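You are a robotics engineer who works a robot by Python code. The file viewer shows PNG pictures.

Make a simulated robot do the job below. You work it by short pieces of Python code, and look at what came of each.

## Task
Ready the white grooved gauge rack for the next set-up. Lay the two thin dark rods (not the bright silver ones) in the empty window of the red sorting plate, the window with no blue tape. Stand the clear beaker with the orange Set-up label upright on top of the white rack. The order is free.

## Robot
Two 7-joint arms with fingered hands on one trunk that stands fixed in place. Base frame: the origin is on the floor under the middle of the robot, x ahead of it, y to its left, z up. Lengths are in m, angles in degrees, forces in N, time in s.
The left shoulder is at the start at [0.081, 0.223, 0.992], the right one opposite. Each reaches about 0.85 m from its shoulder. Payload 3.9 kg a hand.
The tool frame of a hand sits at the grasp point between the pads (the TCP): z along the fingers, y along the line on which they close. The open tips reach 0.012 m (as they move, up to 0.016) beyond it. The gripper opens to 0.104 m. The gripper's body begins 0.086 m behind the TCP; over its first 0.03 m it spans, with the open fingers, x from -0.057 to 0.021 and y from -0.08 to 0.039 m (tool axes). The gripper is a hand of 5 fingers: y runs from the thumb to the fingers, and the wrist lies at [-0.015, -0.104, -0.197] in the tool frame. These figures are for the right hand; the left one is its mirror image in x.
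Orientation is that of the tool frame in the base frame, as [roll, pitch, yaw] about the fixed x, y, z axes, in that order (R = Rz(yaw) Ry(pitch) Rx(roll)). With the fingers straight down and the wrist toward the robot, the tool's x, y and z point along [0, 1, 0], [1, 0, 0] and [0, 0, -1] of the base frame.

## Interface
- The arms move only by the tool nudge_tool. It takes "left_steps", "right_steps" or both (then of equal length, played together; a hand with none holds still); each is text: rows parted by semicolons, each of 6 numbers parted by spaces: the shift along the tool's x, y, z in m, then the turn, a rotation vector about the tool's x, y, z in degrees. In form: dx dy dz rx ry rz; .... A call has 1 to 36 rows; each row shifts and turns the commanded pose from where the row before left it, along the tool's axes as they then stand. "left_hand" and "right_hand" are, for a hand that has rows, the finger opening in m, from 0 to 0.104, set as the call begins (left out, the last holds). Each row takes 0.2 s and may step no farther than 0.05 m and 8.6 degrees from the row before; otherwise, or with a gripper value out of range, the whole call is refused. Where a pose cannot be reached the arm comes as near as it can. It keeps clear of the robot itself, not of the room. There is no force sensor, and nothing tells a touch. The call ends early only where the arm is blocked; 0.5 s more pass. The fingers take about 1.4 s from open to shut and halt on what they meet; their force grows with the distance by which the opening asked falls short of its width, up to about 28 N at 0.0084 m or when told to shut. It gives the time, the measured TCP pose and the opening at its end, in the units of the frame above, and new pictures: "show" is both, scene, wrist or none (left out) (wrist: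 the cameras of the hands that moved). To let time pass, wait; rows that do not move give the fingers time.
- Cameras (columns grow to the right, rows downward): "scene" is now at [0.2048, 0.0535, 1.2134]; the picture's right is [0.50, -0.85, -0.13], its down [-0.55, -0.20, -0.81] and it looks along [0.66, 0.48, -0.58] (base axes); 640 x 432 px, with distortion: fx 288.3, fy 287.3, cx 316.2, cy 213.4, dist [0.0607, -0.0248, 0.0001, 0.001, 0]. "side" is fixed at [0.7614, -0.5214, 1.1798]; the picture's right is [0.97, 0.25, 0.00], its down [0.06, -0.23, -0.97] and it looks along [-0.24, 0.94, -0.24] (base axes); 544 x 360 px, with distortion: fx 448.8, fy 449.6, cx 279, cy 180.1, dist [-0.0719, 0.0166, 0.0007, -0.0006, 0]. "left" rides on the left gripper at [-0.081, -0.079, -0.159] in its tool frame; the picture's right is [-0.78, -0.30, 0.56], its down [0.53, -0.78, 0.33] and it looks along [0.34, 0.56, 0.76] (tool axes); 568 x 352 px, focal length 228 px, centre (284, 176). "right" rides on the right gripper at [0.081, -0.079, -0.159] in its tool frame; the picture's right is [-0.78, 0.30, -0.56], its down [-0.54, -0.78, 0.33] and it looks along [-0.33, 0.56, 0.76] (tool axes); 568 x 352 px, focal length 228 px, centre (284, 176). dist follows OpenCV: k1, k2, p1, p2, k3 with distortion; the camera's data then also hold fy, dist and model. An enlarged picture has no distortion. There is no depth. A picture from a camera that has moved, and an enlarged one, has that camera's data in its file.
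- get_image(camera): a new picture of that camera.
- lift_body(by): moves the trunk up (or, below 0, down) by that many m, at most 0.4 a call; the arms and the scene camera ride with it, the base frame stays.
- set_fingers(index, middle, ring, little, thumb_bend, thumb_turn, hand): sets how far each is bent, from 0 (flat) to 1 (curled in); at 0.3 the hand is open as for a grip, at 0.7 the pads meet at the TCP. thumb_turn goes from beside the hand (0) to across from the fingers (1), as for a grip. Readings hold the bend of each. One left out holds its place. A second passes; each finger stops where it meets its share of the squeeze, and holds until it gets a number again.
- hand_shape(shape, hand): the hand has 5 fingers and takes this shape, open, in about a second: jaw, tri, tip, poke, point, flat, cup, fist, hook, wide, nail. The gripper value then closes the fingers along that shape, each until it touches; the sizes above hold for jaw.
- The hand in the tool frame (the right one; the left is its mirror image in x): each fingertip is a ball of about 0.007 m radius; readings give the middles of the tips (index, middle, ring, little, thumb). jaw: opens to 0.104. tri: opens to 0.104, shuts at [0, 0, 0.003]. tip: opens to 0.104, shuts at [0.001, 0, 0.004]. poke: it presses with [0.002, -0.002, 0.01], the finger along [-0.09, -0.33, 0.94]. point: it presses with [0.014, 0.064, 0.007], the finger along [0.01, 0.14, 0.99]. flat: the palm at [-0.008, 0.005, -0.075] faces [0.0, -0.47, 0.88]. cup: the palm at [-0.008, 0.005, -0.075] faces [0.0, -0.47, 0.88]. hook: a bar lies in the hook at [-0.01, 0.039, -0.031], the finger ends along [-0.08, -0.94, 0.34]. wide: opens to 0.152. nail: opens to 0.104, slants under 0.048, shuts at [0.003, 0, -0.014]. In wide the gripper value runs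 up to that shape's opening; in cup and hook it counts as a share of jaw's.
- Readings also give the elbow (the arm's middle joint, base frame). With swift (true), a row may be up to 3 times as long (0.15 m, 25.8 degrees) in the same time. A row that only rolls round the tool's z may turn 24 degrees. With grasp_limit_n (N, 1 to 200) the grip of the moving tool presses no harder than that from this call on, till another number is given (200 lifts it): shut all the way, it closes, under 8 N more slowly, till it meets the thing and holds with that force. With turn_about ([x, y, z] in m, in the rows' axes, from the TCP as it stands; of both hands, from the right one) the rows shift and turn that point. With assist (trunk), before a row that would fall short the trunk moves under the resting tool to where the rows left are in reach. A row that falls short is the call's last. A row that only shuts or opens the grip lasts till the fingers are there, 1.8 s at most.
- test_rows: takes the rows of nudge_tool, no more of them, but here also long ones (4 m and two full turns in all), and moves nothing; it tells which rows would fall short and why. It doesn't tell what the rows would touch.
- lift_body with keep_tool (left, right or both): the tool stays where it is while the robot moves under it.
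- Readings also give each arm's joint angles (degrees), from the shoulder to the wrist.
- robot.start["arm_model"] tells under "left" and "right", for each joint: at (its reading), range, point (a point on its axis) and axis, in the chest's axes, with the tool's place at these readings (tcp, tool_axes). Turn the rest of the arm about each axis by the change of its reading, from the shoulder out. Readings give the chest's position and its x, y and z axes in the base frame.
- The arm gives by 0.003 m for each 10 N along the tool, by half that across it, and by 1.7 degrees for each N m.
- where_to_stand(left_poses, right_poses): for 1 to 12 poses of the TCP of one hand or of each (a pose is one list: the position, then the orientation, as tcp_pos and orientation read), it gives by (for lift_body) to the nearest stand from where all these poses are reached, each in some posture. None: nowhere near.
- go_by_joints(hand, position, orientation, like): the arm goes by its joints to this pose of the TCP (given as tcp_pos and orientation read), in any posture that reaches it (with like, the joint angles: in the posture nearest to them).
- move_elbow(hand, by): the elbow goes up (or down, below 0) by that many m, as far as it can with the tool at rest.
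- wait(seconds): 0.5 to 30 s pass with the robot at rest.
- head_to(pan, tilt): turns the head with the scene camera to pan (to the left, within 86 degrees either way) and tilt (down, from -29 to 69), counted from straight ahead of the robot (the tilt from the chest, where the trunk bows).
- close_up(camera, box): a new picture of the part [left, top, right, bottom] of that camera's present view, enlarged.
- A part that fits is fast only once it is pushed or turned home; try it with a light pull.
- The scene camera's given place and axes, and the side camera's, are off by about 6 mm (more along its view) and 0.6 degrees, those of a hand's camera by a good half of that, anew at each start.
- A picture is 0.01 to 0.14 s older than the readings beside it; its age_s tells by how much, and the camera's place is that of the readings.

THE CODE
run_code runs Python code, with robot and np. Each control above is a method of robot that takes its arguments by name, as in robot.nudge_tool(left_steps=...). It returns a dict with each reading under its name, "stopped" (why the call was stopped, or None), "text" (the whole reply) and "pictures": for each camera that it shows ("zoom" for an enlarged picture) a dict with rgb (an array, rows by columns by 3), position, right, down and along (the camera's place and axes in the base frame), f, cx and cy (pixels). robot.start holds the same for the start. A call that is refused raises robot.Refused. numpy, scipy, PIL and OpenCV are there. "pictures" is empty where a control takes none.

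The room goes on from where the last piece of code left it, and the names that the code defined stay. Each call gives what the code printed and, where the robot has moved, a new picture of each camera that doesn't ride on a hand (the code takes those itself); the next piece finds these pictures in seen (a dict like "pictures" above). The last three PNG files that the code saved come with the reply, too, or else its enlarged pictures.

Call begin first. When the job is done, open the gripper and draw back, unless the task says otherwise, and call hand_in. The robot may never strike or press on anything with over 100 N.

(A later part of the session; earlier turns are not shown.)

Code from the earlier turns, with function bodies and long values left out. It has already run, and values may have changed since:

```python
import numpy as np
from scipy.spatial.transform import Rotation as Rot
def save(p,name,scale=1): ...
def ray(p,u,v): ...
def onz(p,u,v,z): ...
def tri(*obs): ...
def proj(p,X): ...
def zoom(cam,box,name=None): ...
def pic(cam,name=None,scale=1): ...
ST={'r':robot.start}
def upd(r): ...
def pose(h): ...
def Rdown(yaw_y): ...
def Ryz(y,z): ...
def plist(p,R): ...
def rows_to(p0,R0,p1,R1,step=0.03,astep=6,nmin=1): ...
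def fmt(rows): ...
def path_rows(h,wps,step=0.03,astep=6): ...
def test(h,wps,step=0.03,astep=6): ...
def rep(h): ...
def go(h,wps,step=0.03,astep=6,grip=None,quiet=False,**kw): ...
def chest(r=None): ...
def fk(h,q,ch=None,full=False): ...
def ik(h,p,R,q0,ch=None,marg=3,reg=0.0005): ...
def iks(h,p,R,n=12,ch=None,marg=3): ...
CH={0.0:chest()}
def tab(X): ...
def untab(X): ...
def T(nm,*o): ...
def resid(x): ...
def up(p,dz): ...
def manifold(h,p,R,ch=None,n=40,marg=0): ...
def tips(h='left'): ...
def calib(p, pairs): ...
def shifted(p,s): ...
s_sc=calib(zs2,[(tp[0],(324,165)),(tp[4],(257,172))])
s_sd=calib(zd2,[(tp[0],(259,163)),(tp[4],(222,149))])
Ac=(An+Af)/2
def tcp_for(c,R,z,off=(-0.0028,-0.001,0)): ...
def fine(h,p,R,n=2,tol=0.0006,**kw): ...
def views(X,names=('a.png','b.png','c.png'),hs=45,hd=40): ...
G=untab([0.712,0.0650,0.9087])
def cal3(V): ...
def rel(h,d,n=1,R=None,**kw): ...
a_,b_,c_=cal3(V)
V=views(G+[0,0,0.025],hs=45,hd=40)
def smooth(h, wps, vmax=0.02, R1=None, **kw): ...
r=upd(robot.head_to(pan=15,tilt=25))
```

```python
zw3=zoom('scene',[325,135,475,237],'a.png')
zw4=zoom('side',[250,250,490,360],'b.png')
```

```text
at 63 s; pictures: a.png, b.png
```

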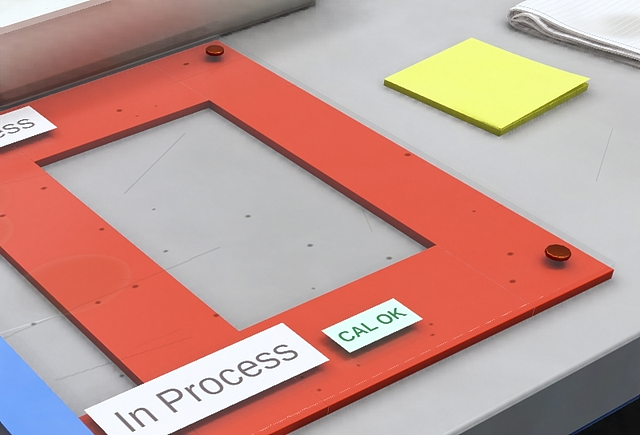

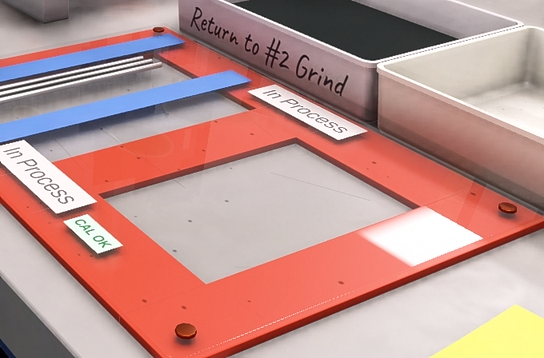

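```python
a_=shifted(zw3,s_sc);b_=shifted(zw4,s_sd)
c1=T('FL',(a_,35,162),(b_,300,137));c2=T('FR',(a_,210,100),(b_,421,207));c3=T('NR',(a_,436,245),(b_,208,283));c4=T('NL',(a_,239,331),(b_,99,194))
WC=(c1+c2+c3+c4)/4; print(WC,tab(WC), np.degrees(np.arctan2(*((c1+c2-c3-c4))[1::-1])))
T('cal1',(a_,322,330),(b_,63,222));T('cal2',(a_,395,298),(b_,87,213));T('cal3',(a_,421,318),(b_,99,253));T('cal4',(a_,349,352),(b_,63,222))
T('cal a',(a_,322,330),(b_,87,213));T('cal b',(a_,395,298),(b_,123,246))
T('inproc',(a_,284,323),(b_,96,202));T('inproc',(a_,329,360),(b_,55,213))
T('screwNR',(a_,558,251),(b_,185,329));T('screwFR',(a_,215,49),(b_,508,206))
T('dot',(a_,248,216),(b_,227,201))
```

```text
FL [0.7647 0.1561 0.8642] [0.0009, 0.0009] tab [ 0.6585 -0.4189  0.8642]
FR [0.8403 0.0721 0.8654] [0.0001, 0.0001] tab [ 0.6545 -0.5318  0.8654]
NR [ 0.7209 -0.0437  0.8646] [0.0019, 0.0019] tab [ 0.4882 -0.5322  0.8646]
NL [0.6426 0.0394 0.8635] [0.0014, 0.0014] tab [ 0.4896 -0.4181  0.8635]
[0.7421 0.056  0.8644] [ 0.5727 -0.4753  0.8644] 43.922569570003645
cal1 [0.6332 0.0018 0.8692] [0.0052, 0.0052] tab [ 0.4567 -0.4385  0.8692]
cal2 [ 0.6491 -0.0223  0.8848] [0.0015, 0.0015] tab [ 0.4514 -0.4669  0.8848]
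cal3 [ 0.659  -0.0353  0.8684] [0.0017, 0.0017] tab [ 0.4495 -0.4831  0.8684]
cal4 [ 0.6309 -0.0064  0.8679] [0.0013, 0.0013] tab [ 0.4493 -0.4429  0.8679]
cal a [0.6427 0.0051 0.8689] [0.0015, 0.0015] tab [ 0.4659 -0.4428  0.8689]
cal b [ 0.6708 -0.0248  0.8686] [0.0014, 0.0014] tab [ 0.4653 -0.4838  0.8686]
inproc [0.645  0.0208 0.8684] [0.0012, 0.0012] tab [ 0.4784 -0.4331  0.8684]
inproc [0.6238 0.0015 0.8684] [0.0014, 0.0014] tab [ 0.4497 -0.4323  0.8684]
screwNR [ 0.7154 -0.0945  0.8707] [0.0017, 0.0017] tab [ 0.4489 -0.5649  0.8707]
screwFR [0.8901 0.0748 0.8717] [0.0, 0.0] tab [ 0.6922 -0.5645  0.8717]
dot [0.7235 0.0422 0.8688] [0.0007, 0.0007] tab [ 0.5498 -0.4722  0.8688]
at 63 s; pictures: none, as the robot has not moved
```

```python
Rw=Rdown(-46)
W1=tcp_for(untab([0.5727,-0.497,0]),Rw,0.8615)
smooth('left',[untab([0.578,-0.40,0.94]),up(W1,0.045)],0.016,R1=Rw)
V=views(up(W1,0.02),hs=70,hd=90)
```

```text
left t 69.6 pos [0.7588, 0.0408, 0.9086] ori [-180.0, -0.1, 44.1] w 0.001 q [112.5, -3.7, -64.4, 11.7, 86.2, -71.1, -32.4] elb [0.4021, 0.183, 1.0482] stopped None
at 70 s; pictures: scene, side, a.png, b.png, c.png
```

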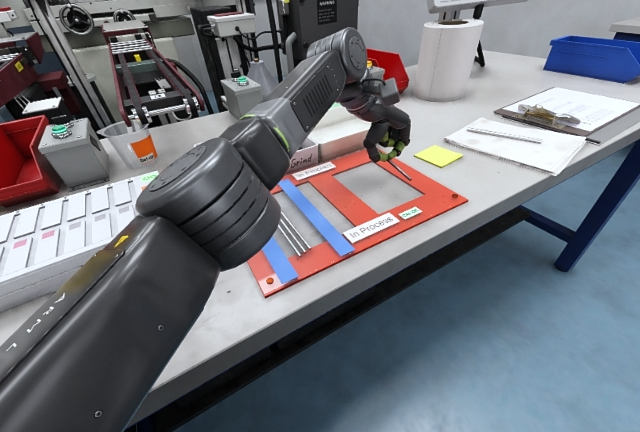

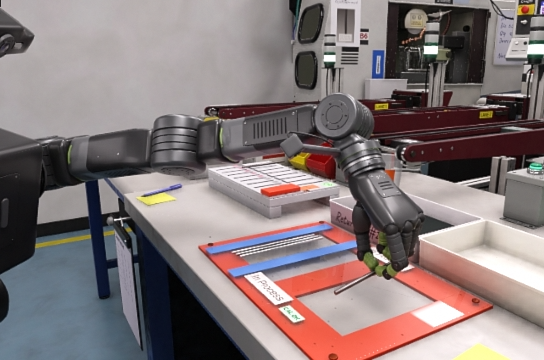

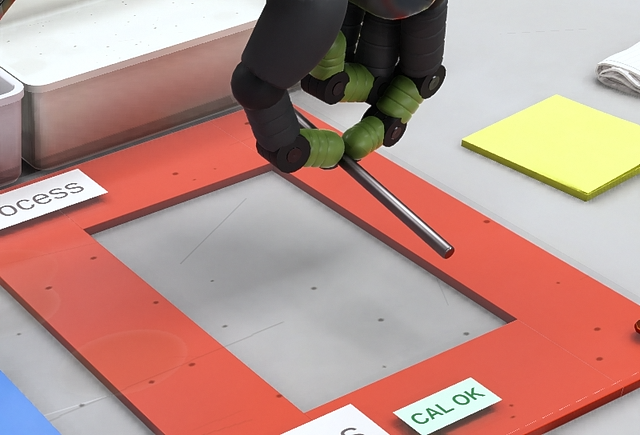

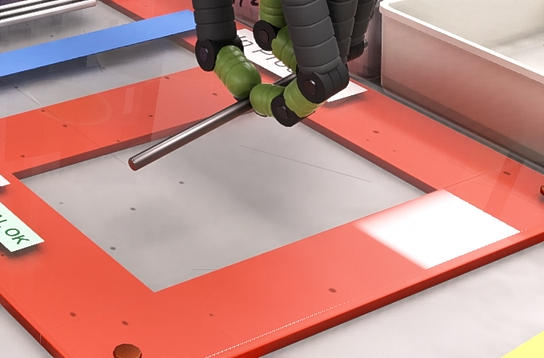

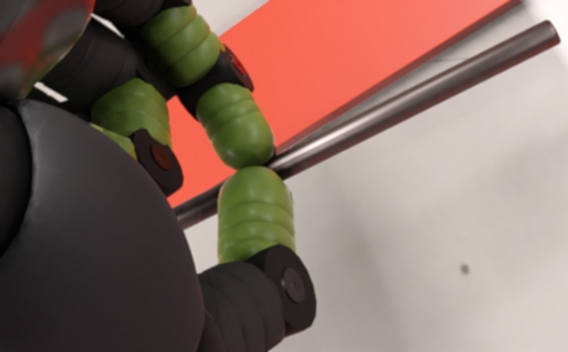

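```python
a_,b_,c_=cal3(V)
n_=T('near',(a_,448,252),(b_,133,164),(c_,551,33))
T('near',(a_,448,252),(b_,133,164))
def line3(*obs):
    # each obs: (pic,(u,v),(u,v)) -> plane; returns direction
    N=[np.cross(ray(p,*x)[1],ray(p,*y)[1]) for p,x,y in obs]; N=np.array([n/np.linalg.norm(n) for n in N])
    return np.linalg.svd(N)[2][-1]
dr=line3((a_,(448,252),(300,120)),(b_,(133,164),(290,80)),(c_,(551,33),(176,219))); dr*=np.sign(dr[0]); print(dr,np.degrees(np.arctan2(dr[1],dr[0])),np.degrees(np.arcsin(dr[2])))
print('mid',tab(n_+dr*0.0705),[tab(t) for t in (tips()[4],tips()[0])])
T('thumb',(a_,328,148),(b_,247,84),(c_,256,204))
T('dot',(a_,314,288),(b_,182,183),(c_,465,269))
```

```text
near [ 0.706  -0.0088  0.9026] [0.0017, 0.0008, 0.0018] tab [ 0.5017 -0.4968  0.9026]
near [ 0.7065 -0.0103  0.9033] [0.0006, 0.0006] tab [ 0.5011 -0.4981  0.9033]
[0.6999 0.6836 0.2068] 44.3250196450996 11.93626132158987
mid [ 0.5707 -0.4964  0.9172] [array([ 0.5717, -0.4888,  0.9242]), array([ 0.5706, -0.5046,  0.9227])]
thumb [0.751  0.045  0.9218] [0.0024, 0.0005, 0.0025] tab [ 0.5715 -0.4894  0.9218]
dot [0.7232 0.0442 0.868 ] [0.0018, 0.0006, 0.0019] tab [ 0.5509 -0.4706  0.868 ]
at 70 s; pictures: none, as the robot has not moved
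```

```python
rel('left',untab([0.002,0.001,-0.027]),6)
rel('left',[0,0,-0.014],7)
V=views(up(W1,0.01),hs=70,hd=90)
print([tab(t) for t in (tips()[4],tips()[0])])
```

```text
left t 71.9 pos [0.7575, 0.0431, 0.8806] ori [-180.0, -0.1, 44.1] w 0.001 q [107.9, 1.1, -64.9, 22.1, 84.4, -69.3, -27.9] elb [0.405, 0.2115, 1.02] stopped None
left t 73.6 pos [0.7577, 0.0448, 0.8682] ori [-180.0, 0.0, 44.1] w 0.001 q [106.1, 2.4, -65.0, 25.0, 83.7, -68.4, -26.7] elb [0.4096, 0.2167, 1.0128] stopped None
[array([ 0.5737, -0.4851,  0.8838]), array([ 0.5726, -0.5009,  0.8823])]
at 74 s; pictures: scene, side, a.png, b.png, c.png
```

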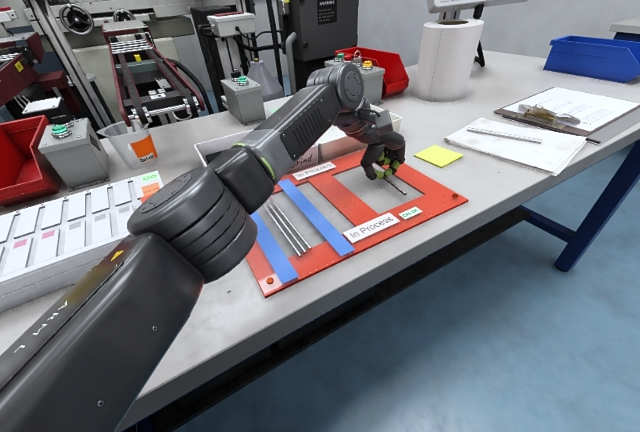

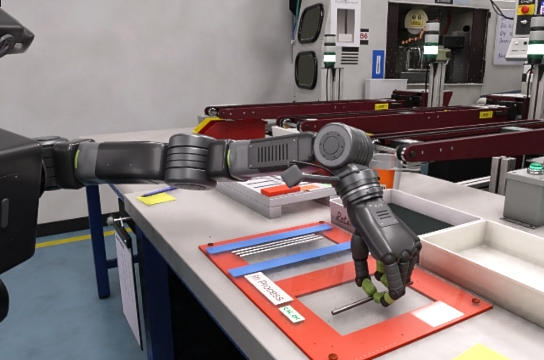

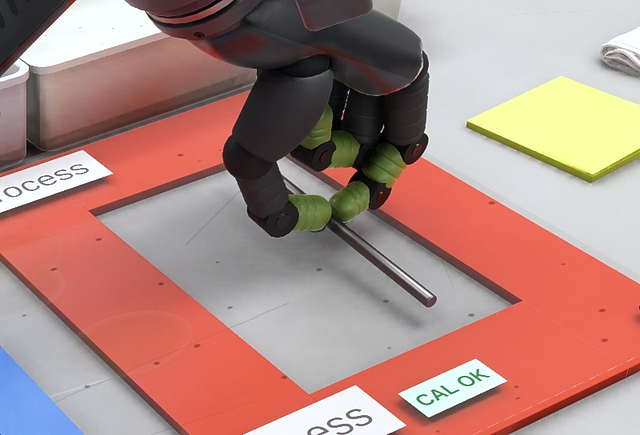

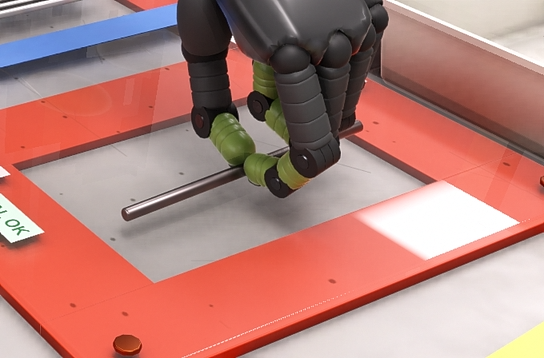

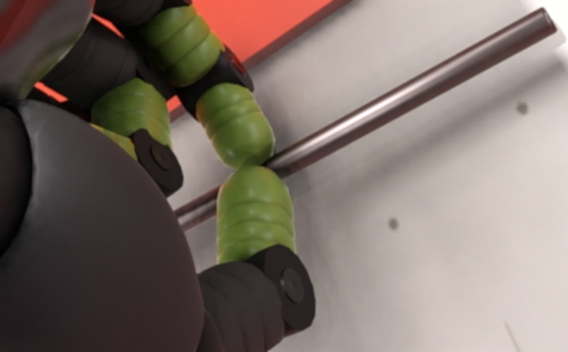

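```python
a_,b_,c_=cal3(V)
n_=T('near',(a_,431,301),(b_,126,215))
dr=line3((a_,(431,301),(287,185)),(b_,(126,215),(360,125)),(c_,(549,21),(178,216))); dr*=np.sign(dr[0]); print(np.degrees(np.arctan2(dr[1],dr[0])),np.degrees(np.arcsin(dr[2])))
mid=n_+dr*0.0705; print('mid',tab(mid))
dz=min(0.0075,mid[2]-n_[2]+0.001); print(dz)
rel('left',[0,0,-dz],4)
V=views(up(W1,0.01),hs=70,hd=90)
print([tab(t) for t in (tips()[4],tips()[0])],ST['r']['left_fingertips'])
```

```text
near [ 0.7035 -0.0059  0.8714] [0.001, 0.001] tab [ 0.502  -0.4929  0.8714]
42.320599705561904 4.455647246174501
mid [ 0.5723 -0.495   0.8769]
0.006476958669031307
left t 74.7 pos [0.7583, 0.0441, 0.8621] ori [179.9, -0.1, 44.1] w 0.0015 q [105.5, 2.6, -65.0, 25.5, 83.5, -67.8, -26.5] elb [0.4084, 0.2183, 1.0099] stopped None
[array([ 0.5737, -0.486 ,  0.8777]), array([ 0.5725, -0.5018,  0.8762])] [[-0.0036, 0.0068, -0.0141], [0.0077, -0.0036, -0.0571], [0.0249, -0.0049, -0.0636], [0.0368, -0.0061, -0.0687], [-0.0024, -0.009, -0.0156]]
at 75 s; pictures: scene, side, a.png, b.png, c.png
```

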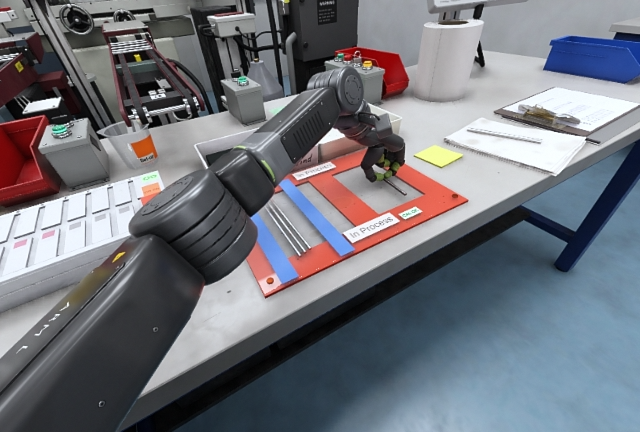

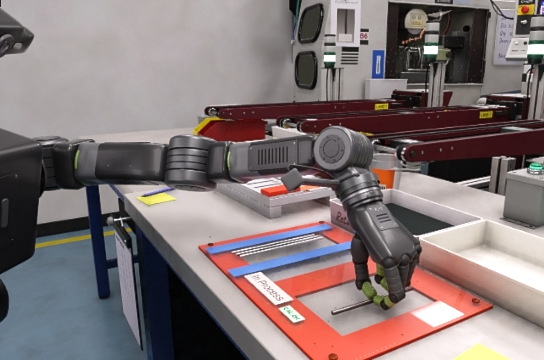

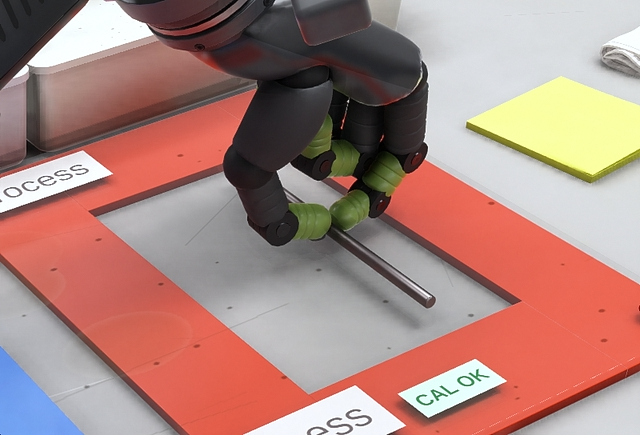

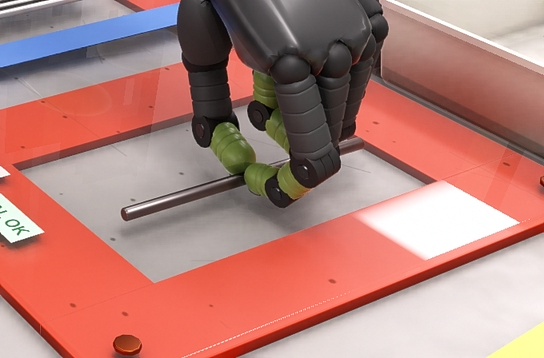

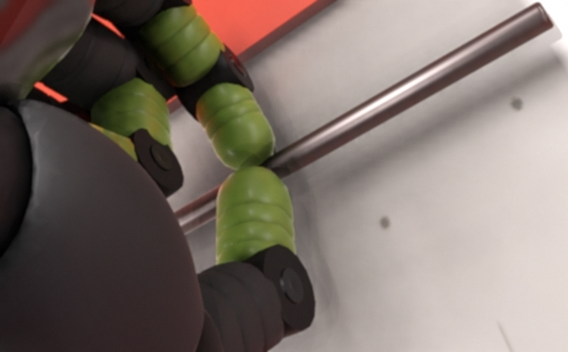

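```python
a_,b_,c_=cal3(V)
dr=line3((a_,(431,301),(287,194)),(b_,(126,215),(360,143)),(c_,(545,16),(178,222))); dr*=np.sign(dr[0]); print(np.degrees(np.arctan2(dr[1],dr[0])),np.degrees(np.arcsin(dr[2])))
r=upd(robot.nudge_tool(left_steps='0 0 0 0 0 0; 0 0 0 0 0 0',left_hand=0.008)); rep('left'); print(r['left_fingertips'])
upd(robot.wait(seconds=1.5))
V=views(up(W1,0.01),hs=70,hd=90)
```

```text
41.77348512460742 0.8587948438185377
left t 75.9 pos [0.758, 0.0434, 0.8615] ori [-180.0, -0.1, 44.1] w 0.0072 q [105.4, 2.6, -65.0, 25.6, 83.5, -67.9, -26.5] elb [0.4079, 0.2222, 1.0065] stopped None
[[-0.0026, 0.0094, -0.0136], [0.0077, -0.0036, -0.0571], [0.0249, -0.0049, -0.0636], [0.0368, -0.0061, -0.0687], [-0.0022, -0.0109, -0.0146]]
at 77 s; pictures: scene, side, a.png, b.png, c.png
```

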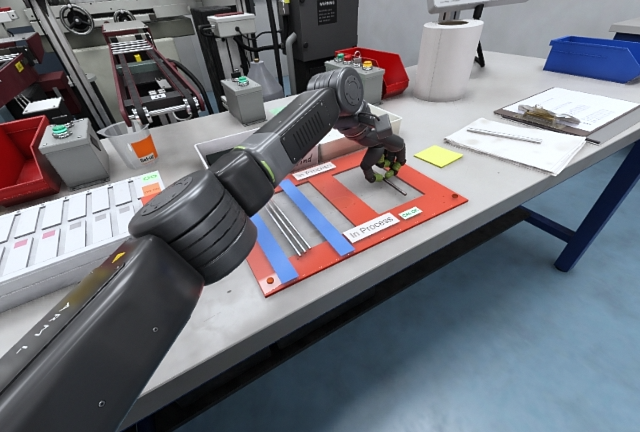

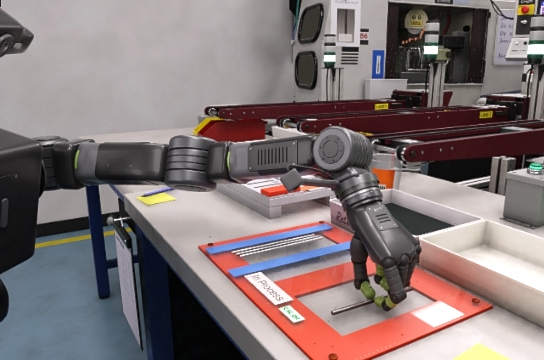

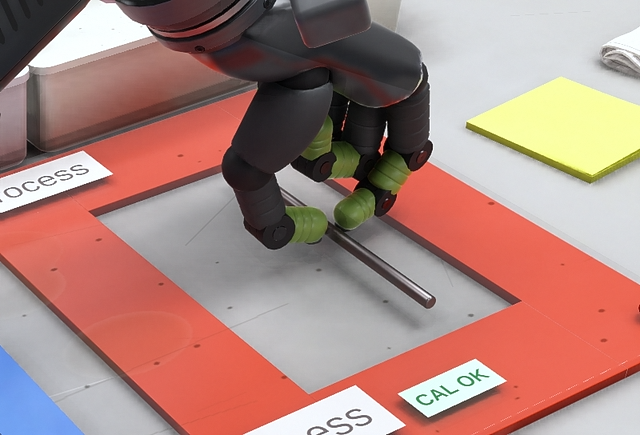

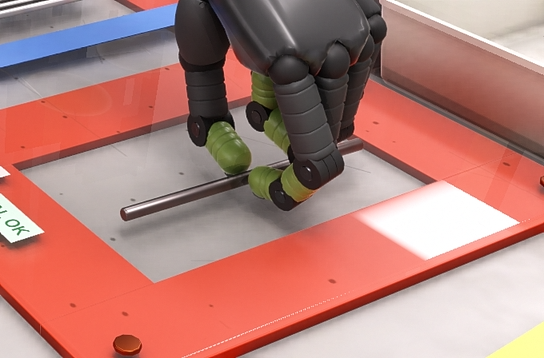

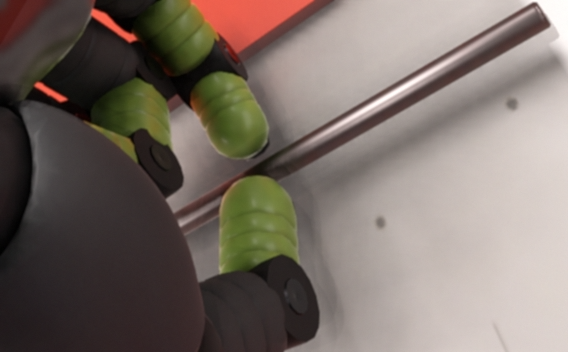

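```python
r=upd(robot.nudge_tool(left_steps='0 0 0 0 0 0; 0 0 0 0 0 0',left_hand=0.017)); rep('left')
upd(robot.wait(seconds=1.0))
rel('left',[0,0,0.012],4)
smooth('left',[untab([0.573,-0.485,0.905]),untab([0.58,-0.40,0.94])],0.02)
V=views(up(W1,0.01),hs=70,hd=90)
```

```text
left t 78.6 pos [0.7573, 0.0436, 0.8623] ori [179.9, -0.1, 44.2] w 0.0199 q [105.4, 2.6, -65.0, 25.6, 83.5, -67.8, -26.6] elb [0.4079, 0.2222, 1.0065] stopped None
left t 80.8 pos [0.7575, 0.0428, 0.8733] ori [-179.9, 0.0, 44.0] w 0.0169 q [106.8, 1.8, -64.5, 23.8, 83.5, -68.9, -27.2] elb [0.4076, 0.2144, 1.0154] stopped None
left t 83.8 pos [0.6959, 0.1177, 0.9381] ori [-179.9, -0.1, 44.2] w 0.0169 q [108.5, 24.1, -67.4, 58.4, 87.9, -76.5, -12.1] elb [0.3889, 0.3407, 1.0239] stopped None
at 84 s; pictures: scene, side, a.png, b.png, c.png
```

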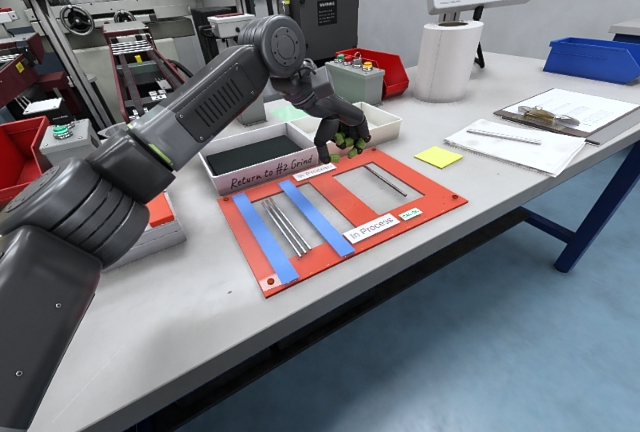

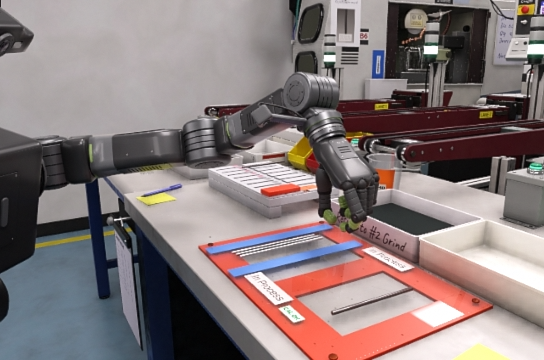

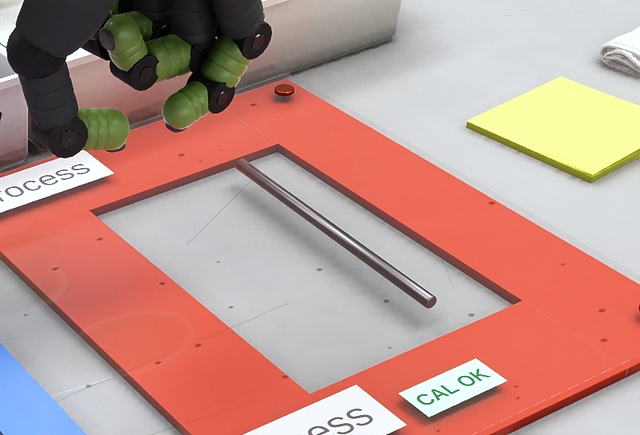

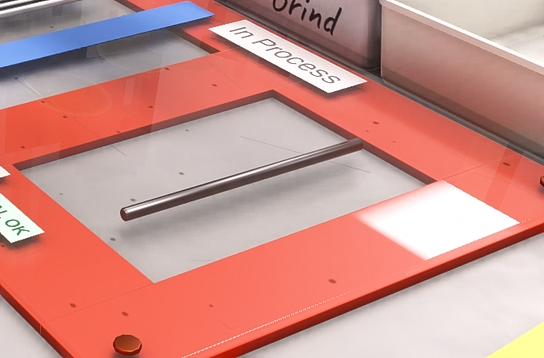

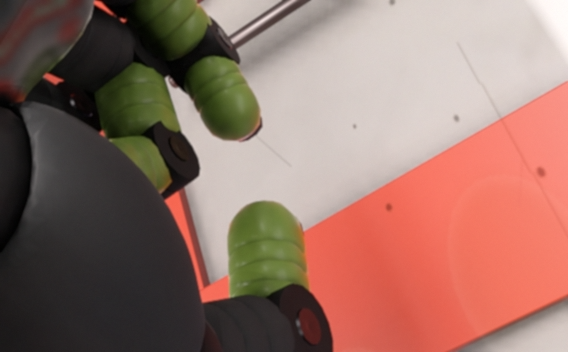

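```python
a_,b_,c_=cal3(V)
T('r1 near',(a_,431,301),(b_,125,214));T('r1 far',(a_,241,165),(b_,361,143))
Ra=Rdown(-42.2)
smooth('left',[untab([0.60,-0.17,0.96]),untab([0.68,0.02,0.965])],0.035,R1=Ra)
upd(robot.head_to(pan=55,tilt=25))
pa=tcp_for(Ac,Ra,0.955)
smooth('left',[pa],0.025,R1=Ra)
V=views(up(Ac,0.02),hs=50,hd=45)
```

```text
r1 near [ 0.703  -0.0057  0.8717] [0.0011, 0.0011] tab [ 0.5018 -0.4924  0.8717]
r1 far [0.8054 0.0877 0.872 ] [0.0008, 0.0008] tab [ 0.6403 -0.4963  0.872 ]
left t 88.9 pos [0.477, 0.4876, 0.9645] ori [179.8, 0.4, 47.3] w 0.0169 q [101.7, 79.8, -53.8, 80.5, 108.4, -94.1, -35.7] elb [0.1575, 0.5415, 1.0003] stopped None
left t 93.1 pos [0.4158, 0.6733, 0.9554] ori [179.9, 0.3, 47.8] w 0.0169 q [114.9, 73.6, -50.8, 33.2, 88.0, -113.0, -74.3] elb [0.18, 0.5306, 1.029] stopped None
at 93 s; pictures: scene, side, a.png, b.png, c.png
```

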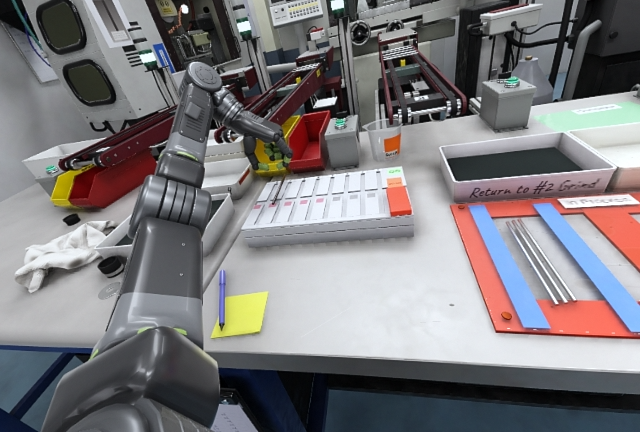

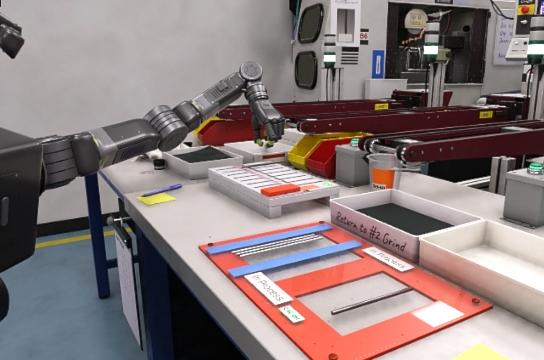

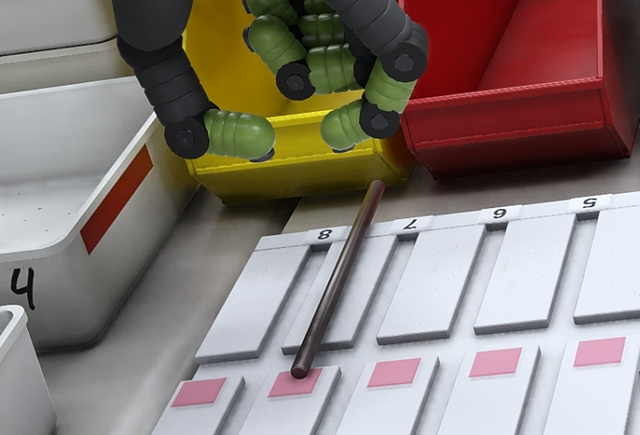

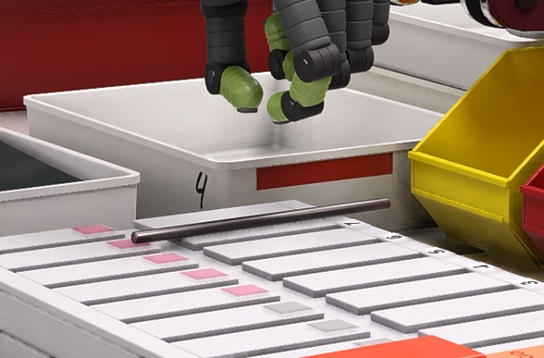

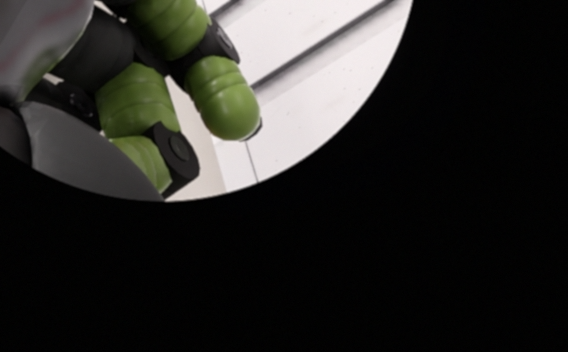

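```python
pic('left','a.png')
zoom('scene',[150,45,310,185],'b.png')
zoom('side',[190,50,310,160],'c.png')
P,R,pts=fk('left',ST['r']['left_joint angles'],full=True)
cam=P+R.apply([-0.081,-0.079,-0.159]); ax=pts[5]-pts[4]; ax/=np.linalg.norm(ax); D=cam-pts[5]; print(D@ax,np.linalg.norm(D-ax*(D@ax)))
```

```text
-0.10377318334085141 0.02401162855658219
at 93 s; pictures: a.png, b.png, c.png
```

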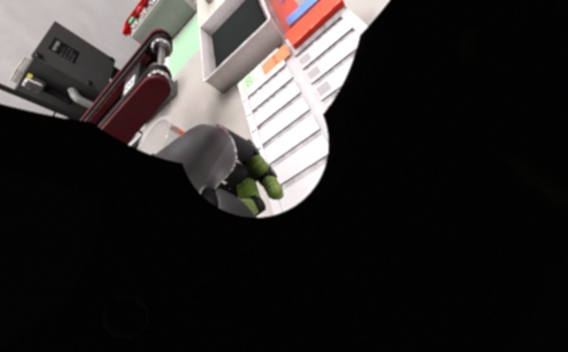

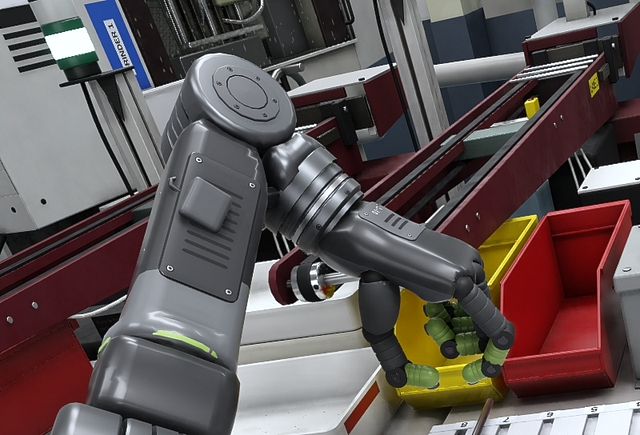

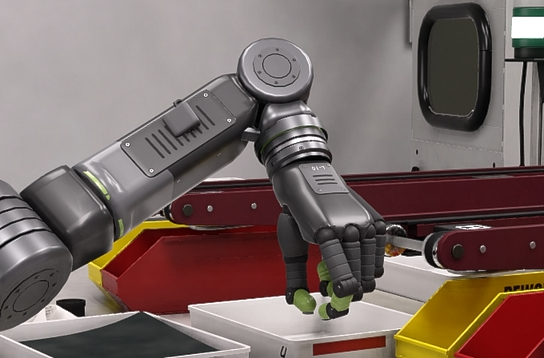

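```python
def camclear(q,ch=None):
    P,R,pts=fk('left',q,ch,full=True)
    cam=P+R.apply([-0.081,-0.079,-0.159]); ax=pts[5]-pts[4]; ax/=np.linalg.norm(ax); D=cam-pts[5]
    t=min(0,D@ax); return np.linalg.norm(D-ax*t)
for q in ([106.2,72.3,-51.4,50,97.7,-104.3,-58.2],[112.8,69.9,-56.7,44.2,97.3,-105.5,-60.2],[109,77.6,-50.4,72.5,104.7,-105.8,-37.4],[93.4,84.8,-57.7,74.7,112.4,-87.5,-50.1]): print(round(camclear(q),3))
def chest_at(l):
    c0,C0=CH[0.0]; c1,C1=CH[0.06]; k=l/0.06
    a0=np.arcsin(C0[0,2]);a1=np.arcsin(C1[0,2])
    return c0+(c1-c0)*k, Rot.from_euler('y',a0+(a1-a0)*k).as_matrix()
qn=np.array(ST['r']['left_joint angles'])
for l in (0,0.06,0.12,0.16):
    for z in (0.903,0.94):
        for q3 in (-55,-80):
            q0=qn.copy(); q0[2]=q3; q0[0]=114-l*250+(-55-q3)*1.0
            q,e,a=ik('left',tcp_for(Ac,Ra,z),Ra,q0,chest_at(l),marg=1)
            print(l,z,q.round(0),round(e,4),round(camclear(q,chest_at(l)),3),fk('left',q,chest_at(l),full=True)[2][3])
```

```text
0.054
0.05
0.08
0.077
0 0.903 [ 103.   79.  -55.   39.  101. -105.  -75.] 0.0 0.03 [0.1588 0.5397 1.0017]
0 0.903 [ 122.   81.  -83.   39.  111. -101.  -76.] 0.0 0.034 [0.151  0.5407 1.0159]
0 0.94 [ 113.   75.  -53.   34.   91. -111.  -75.] 0.0 0.024 [0.1789 0.5331 1.0186]
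0 0.94 [ 127.   77.  -79.   34.  104. -107.  -76.] 0.0 0.027 [0.1686 0.5348 1.0315]
0.06 0.903 [ 83.  77. -51.  37. 106. -96. -80.] 0.0 0.039 [0.1439 0.5364 1.0512]
0.06 0.903 [ 99.  78. -80.  37. 118. -92. -82.] 0.0 0.044 [0.1388 0.538  1.0686]
0.06 0.94 [  91.   75.  -50.   34.   99. -101.  -78.] 0.0 0.031 [0.1549 0.5332 1.0637]
0.06 0.94 [105.  76. -77.  34. 112. -97. -80.] 0.0 0.037 [0.1475 0.5352 1.0795]
0.12 0.903 [ 71.  67. -45.  23. 101. -92. -89.] 0.0 0.043 [0.1582 0.5187 1.0984]
0.12 0.903 [ 78.  69. -67.  23. 117. -88. -90.] 0.0 0.049 [0.1554 0.5211 1.1098]
0.12 0.94 [ 77.  68. -47.  24.  98. -95. -86.] 0.0 0.038 [0.1573 0.5206 1.1135]
0.12 0.94 [ 85.  70. -69.  24. 113. -92. -87.] 0.0 0.043 [0.1533 0.523  1.1253]
0.16 0.903 [ 71.  59. -43.   7.  95. -88. -98.] 0.0039 0.052 [0.18   0.4953 1.1411]
0.16 0.903 [ 71.  59. -52.   7. 103. -87. -98.] 0.0039 0.053 [0.18   0.4953 1.1411]
0.16 0.94 [ 77.  59. -51.   7.  97. -91. -96.] 0.0022 0.046 [0.181 0.497 1.16 ]
0.16 0.94 [ 77.  60. -55.   7. 102. -91. -96.] 0.0022 0.047 [0.1812 0.4969 1.1601]
at 93 s; pictures: none, as the robot has not moved
```

```python
a_,b_,c_=cal3(V)
T('A near',(a_,299,372),(b_,136,237));T('A far',(a_,377,186),(b_,389,203))
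T('thumb',(a_,253,139),(b_,248,94));T('index',(a_,341,131),(b_,280,107));print([tab(t) for t in (tips()[4],tips()[0])])
rel('left',[0,0,-0.018],4)
r=upd(robot.lift_body(by=0.08,keep_tool='left')); rep('left'); print(camclear(r['left_joint angles']),r['chest position'])
upd(robot.head_to(pan=55,tilt=33))
V=views(up(Ac,0.015),hs=45,hd=45)
```

```text
A near [0.3667 0.621  0.9121] [0.0008, 0.0008] tab [0.6952 0.192  0.9121]
A far [0.4604 0.724  0.9128] [0.0002, 0.0002] tab [0.8341 0.201  0.9128]
thumb [0.4014 0.6859 0.9695] [0.0003, 0.0003] tab [0.7652 0.2145 0.9695]
index [0.4245 0.6603 0.9687] [0.0, 0.0] tab [0.764  0.1801 0.9687]
[array([0.7634, 0.213 , 0.9703]), array([0.7646, 0.1793, 0.9681])]
left t 94.2 pos [0.4154, 0.6721, 0.9378] ori [-179.9, 0.2, 47.8] w 0.0169 q [108.9, 76.1, -50.0, 37.1, 92.3, -110.5, -73.4] elb [0.1707, 0.5381, 1.0137] stopped None
left t 96.1 pos [0.4158, 0.6725, 0.9376] ori [180.0, 0.2, 47.8] w 0.0169 q [91.0, 75.9, -61.0, 35.4, 107.3, -96.6, -79.0] elb [0.1438, 0.5368, 1.0824] stopped None
0.03800567822408783 [0.0078, 0.0008, 1.0872]
at 97 s; pictures: scene, side, a.png, b.png, c.png
```

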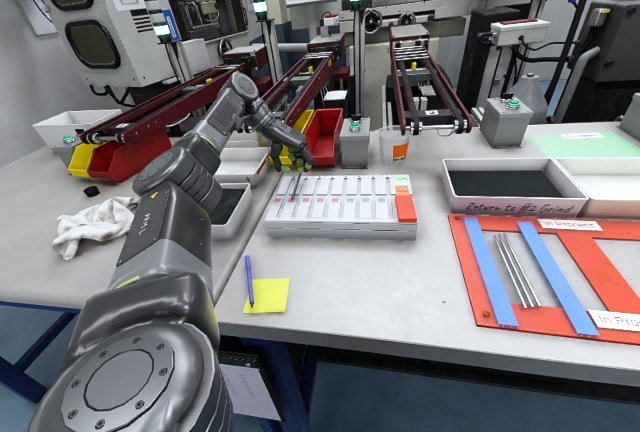

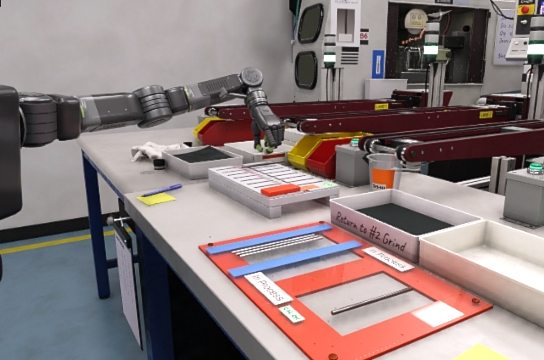

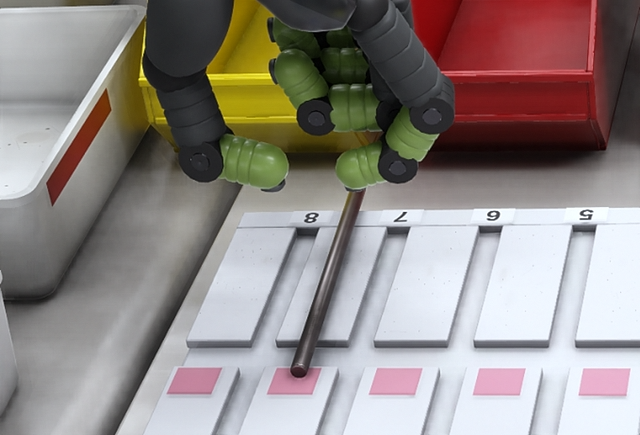

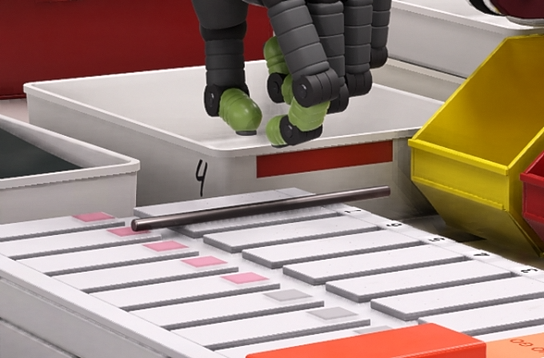

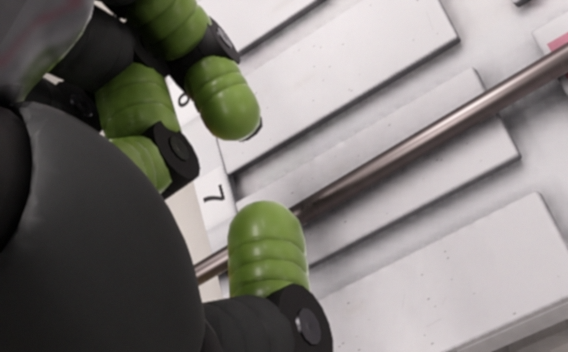

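```python
rel('left',untab([-0.001,0,-0.026]),7)
V=views(up(Ac,0.0),hs=42,hd=42)
print([tab(t) for t in (tips()[4],tips()[0])])
```

```text
left t 99.6 pos [0.4149, 0.671, 0.9105] ori [180.0, 0.2, 47.8] w 0.0169 q [84.7, 77.4, -60.7, 37.8, 111.5, -92.8, -79.9] elb [0.1347, 0.5384, 1.0717] stopped None
[array([0.7612, 0.212 , 0.9254]), array([0.7624, 0.1783, 0.9232])]
at 100 s; pictures: scene, side, a.png, b.png, c.png
```

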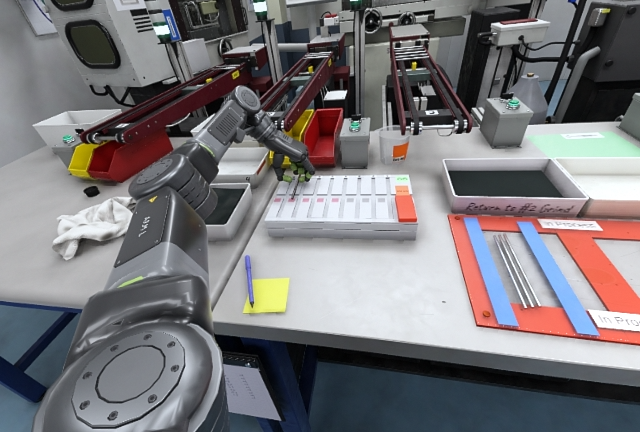

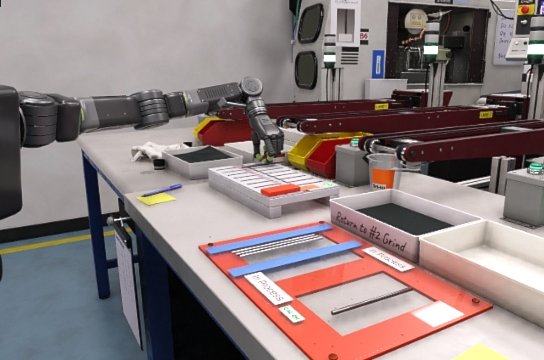

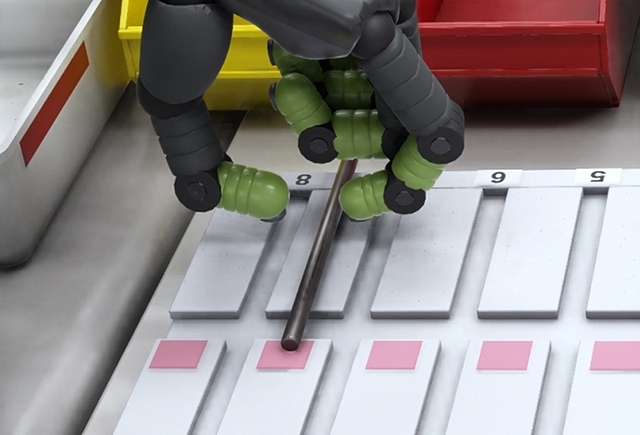

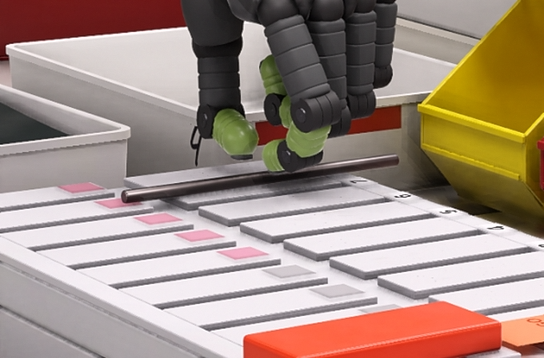

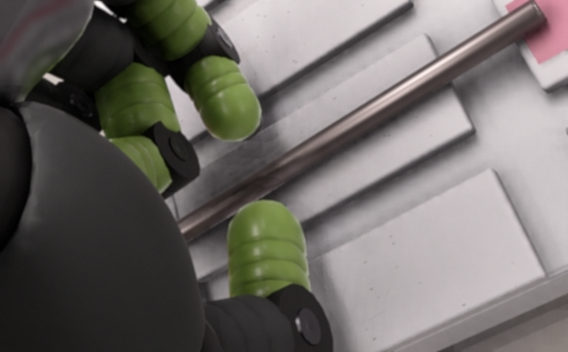

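```python
a_,b_,c_=cal3(V)
n_=T('A near',(a_,289,344),(b_,126,196),(c_,539,16))
th=T('thumb',(a_,267,196),(b_,241,137),(c_,267,240));ix=T('index',(a_,361,200),(b_,280,156),(c_,229,108))
dr=np.array([np.cos(np.radians(47.8)),np.sin(np.radians(47.8)),0]); nrm=np.array([-dr[1],dr[0],0])
o,dd=ray(b_,398,160); f_=o+dd*((n_-o)@nrm)/(dd@nrm); print('far',tab(f_),np.linalg.norm(f_-n_))
m=(th+ix)/2; e=(n_+f_)/2-m; print('along',e@dr,'across',e@nrm,'dz',e[2])
```

```text
A near [0.367  0.6184 0.9128] [0.0012, 0.001, 0.0005] tab [0.6935 0.1899 0.9128]
thumb [0.3994 0.6826 0.9276] [0.0012, 0.0006, 0.0006] tab [0.7614 0.2136 0.9276]
index [0.4239 0.6593 0.9255] [0.0016, 0.0003, 0.0014] tab [0.7629 0.1798 0.9255]
far [0.8336 0.1992 0.913 ] 0.1403562980907544
along 0.00124754635986037 across -0.002225724266195453 dz -0.013591596474421319
at 100 s; pictures: none, as the robot has not moved
```

```python
rel('left',dr*0.0005-nrm*0.0017+[0,0,-0.004],2)
rel('left',[0,0,-0.0055],3)
V=views(up(Ac,0.0),hs=42,hd=42)
print([tab(t) for t in (tips()[4],tips()[0])],ST['r']['left_fingertips'])
```

```text
left t 100.5 pos [0.4169, 0.6708, 0.9091] ori [180.0, 0.2, 47.8] w 0.0169 q [84.1, 77.2, -60.7, 37.8, 111.9, -92.2, -80.0] elb [0.134, 0.5398, 1.0704] stopped None
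left t 101.7 pos [0.4172, 0.6715, 0.9029] ori [179.9, 0.2, 47.8] w 0.0171 q [83.4, 76.8, -60.6, 37.0, 112.2, -91.9, -80.8] elb [0.1378, 0.5385, 1.0714] stopped None
[array([0.7632, 0.2108, 0.9178]), array([0.7647, 0.1788, 0.9159])] [[-0.0029, 0.0143, -0.013], [0.009, -0.0046, -0.047], [0.025, -0.0074, -0.0549], [0.0368, -0.0075, -0.0619], [-0.0023, -0.0177, -0.0149]]
at 102 s; pictures: scene, side, a.png, b.png, c.png
```

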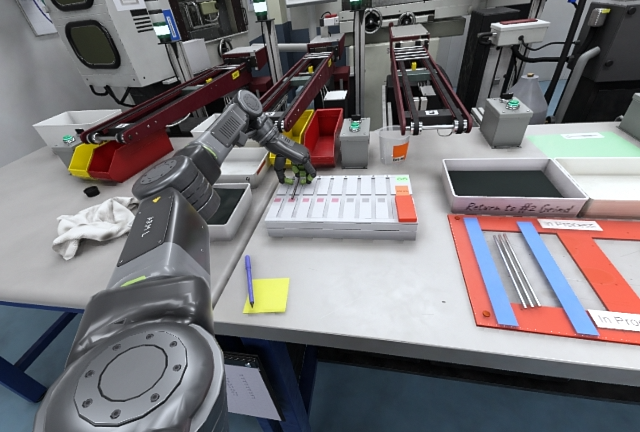

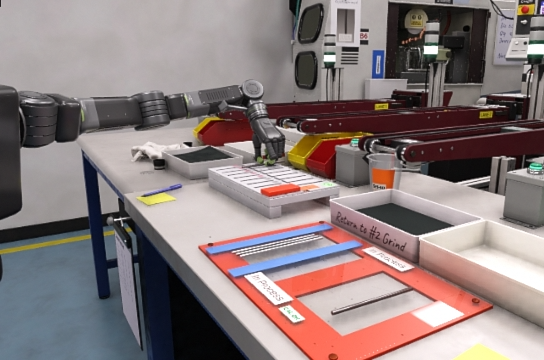

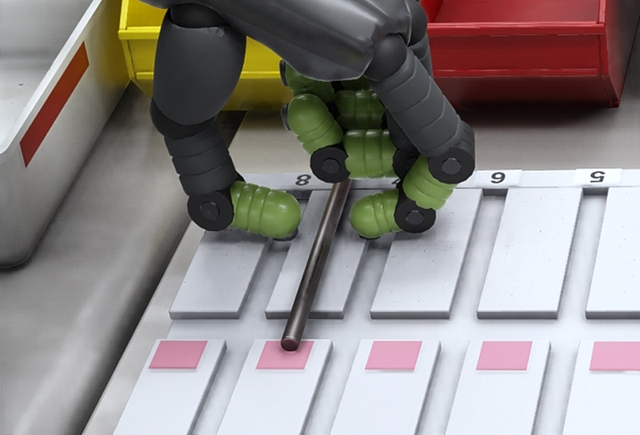

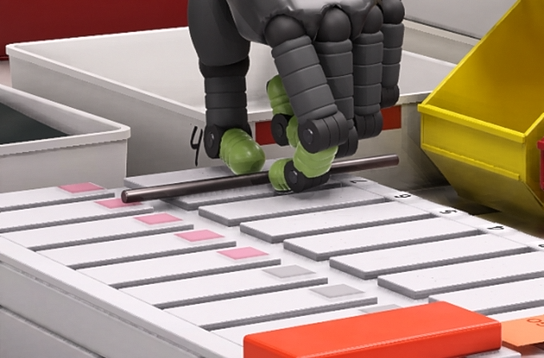

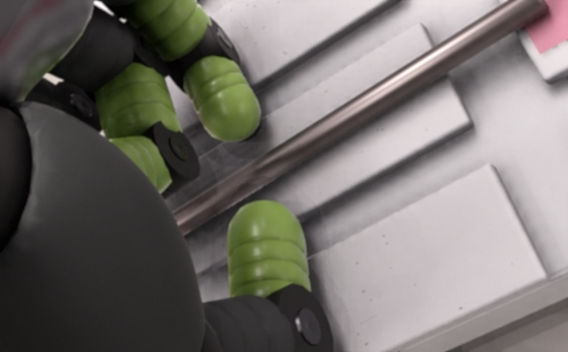

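```python
a_,b_,c_=cal3(V)
th=T('thumb',(a_,279,216),(b_,247,159),(c_,267,240));ix=T('index',(a_,371,218),(b_,286,175),(c_,229,108))
m=(th+ix)/2; e=(n_+f_)/2-m; print('along',e@dr,'across',e@nrm,'dz',e[2])
dz=float(np.clip(m[2]-0.9172,0,0.002))
rel('left',dr*float(np.clip(e@dr-0.0005,-0.002,0.002))+[0,0,-dz],1)
r=upd(robot.nudge_tool(left_steps='0 0 0 0 0 0',left_hand=0.0,grasp_limit_n=5)); rep('left'); print(r['left_fingertips'])
upd(robot.wait(seconds=0.5))
r=rel('left',[0,0,0.018],5); print(r['left_fingertips'])
V=views(up(Ac,0.012),hs=42,hd=42)
```

```text
thumb [0.4021 0.6823 0.918 ] [0.0005, 0.0005, 0.0001] tab [0.7632 0.2115 0.918 ]
index [0.4262 0.6591 0.917 ] [0.0012, 0.0007, 0.0007] tab [0.7644 0.178  0.917 ]
along -0.0002761296915180957 across -0.00019747767731530266 dz -0.004569632922153177
left t 102.3 pos [0.4159, 0.6709, 0.9028] ori [180.0, 0.2, 47.8] w 0.0179 q [82.9, 77.3, -60.6, 38.0, 112.7, -91.5, -80.3] elb [0.1318, 0.5409, 1.0715] stopped None
left t 104.1 pos [0.4161, 0.6707, 0.9031] ori [180.0, 0.2, 47.8] w 0.001 q [82.9, 77.3, -60.6, 38.0, 112.6, -91.5, -80.3] elb [0.1318, 0.5409, 1.0715] stopped None
[[-0.0034, 0.0062, -0.0142], [0.0098, -0.004, -0.0523], [0.025, -0.0067, -0.0606], [0.0362, -0.0076, -0.0659], [-0.002, -0.0102, -0.0149]]
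left t 106.0 pos [0.4174, 0.6697, 0.9215] ori [180.0, 0.2, 47.8] w 0.0011 q [86.1, 76.8, -59.8, 37.3, 109.7, -94.0, -79.3] elb [0.1399, 0.5386, 1.0743] stopped None
[[-0.0034, 0.0062, -0.0142], [0.0089, -0.0035, -0.0565], [0.0243, -0.0064, -0.0643], [0.0365, -0.0068, -0.0693], [-0.002, -0.0102, -0.0149]]
at 106 s; pictures: scene, side, a.png, b.png, c.png
```

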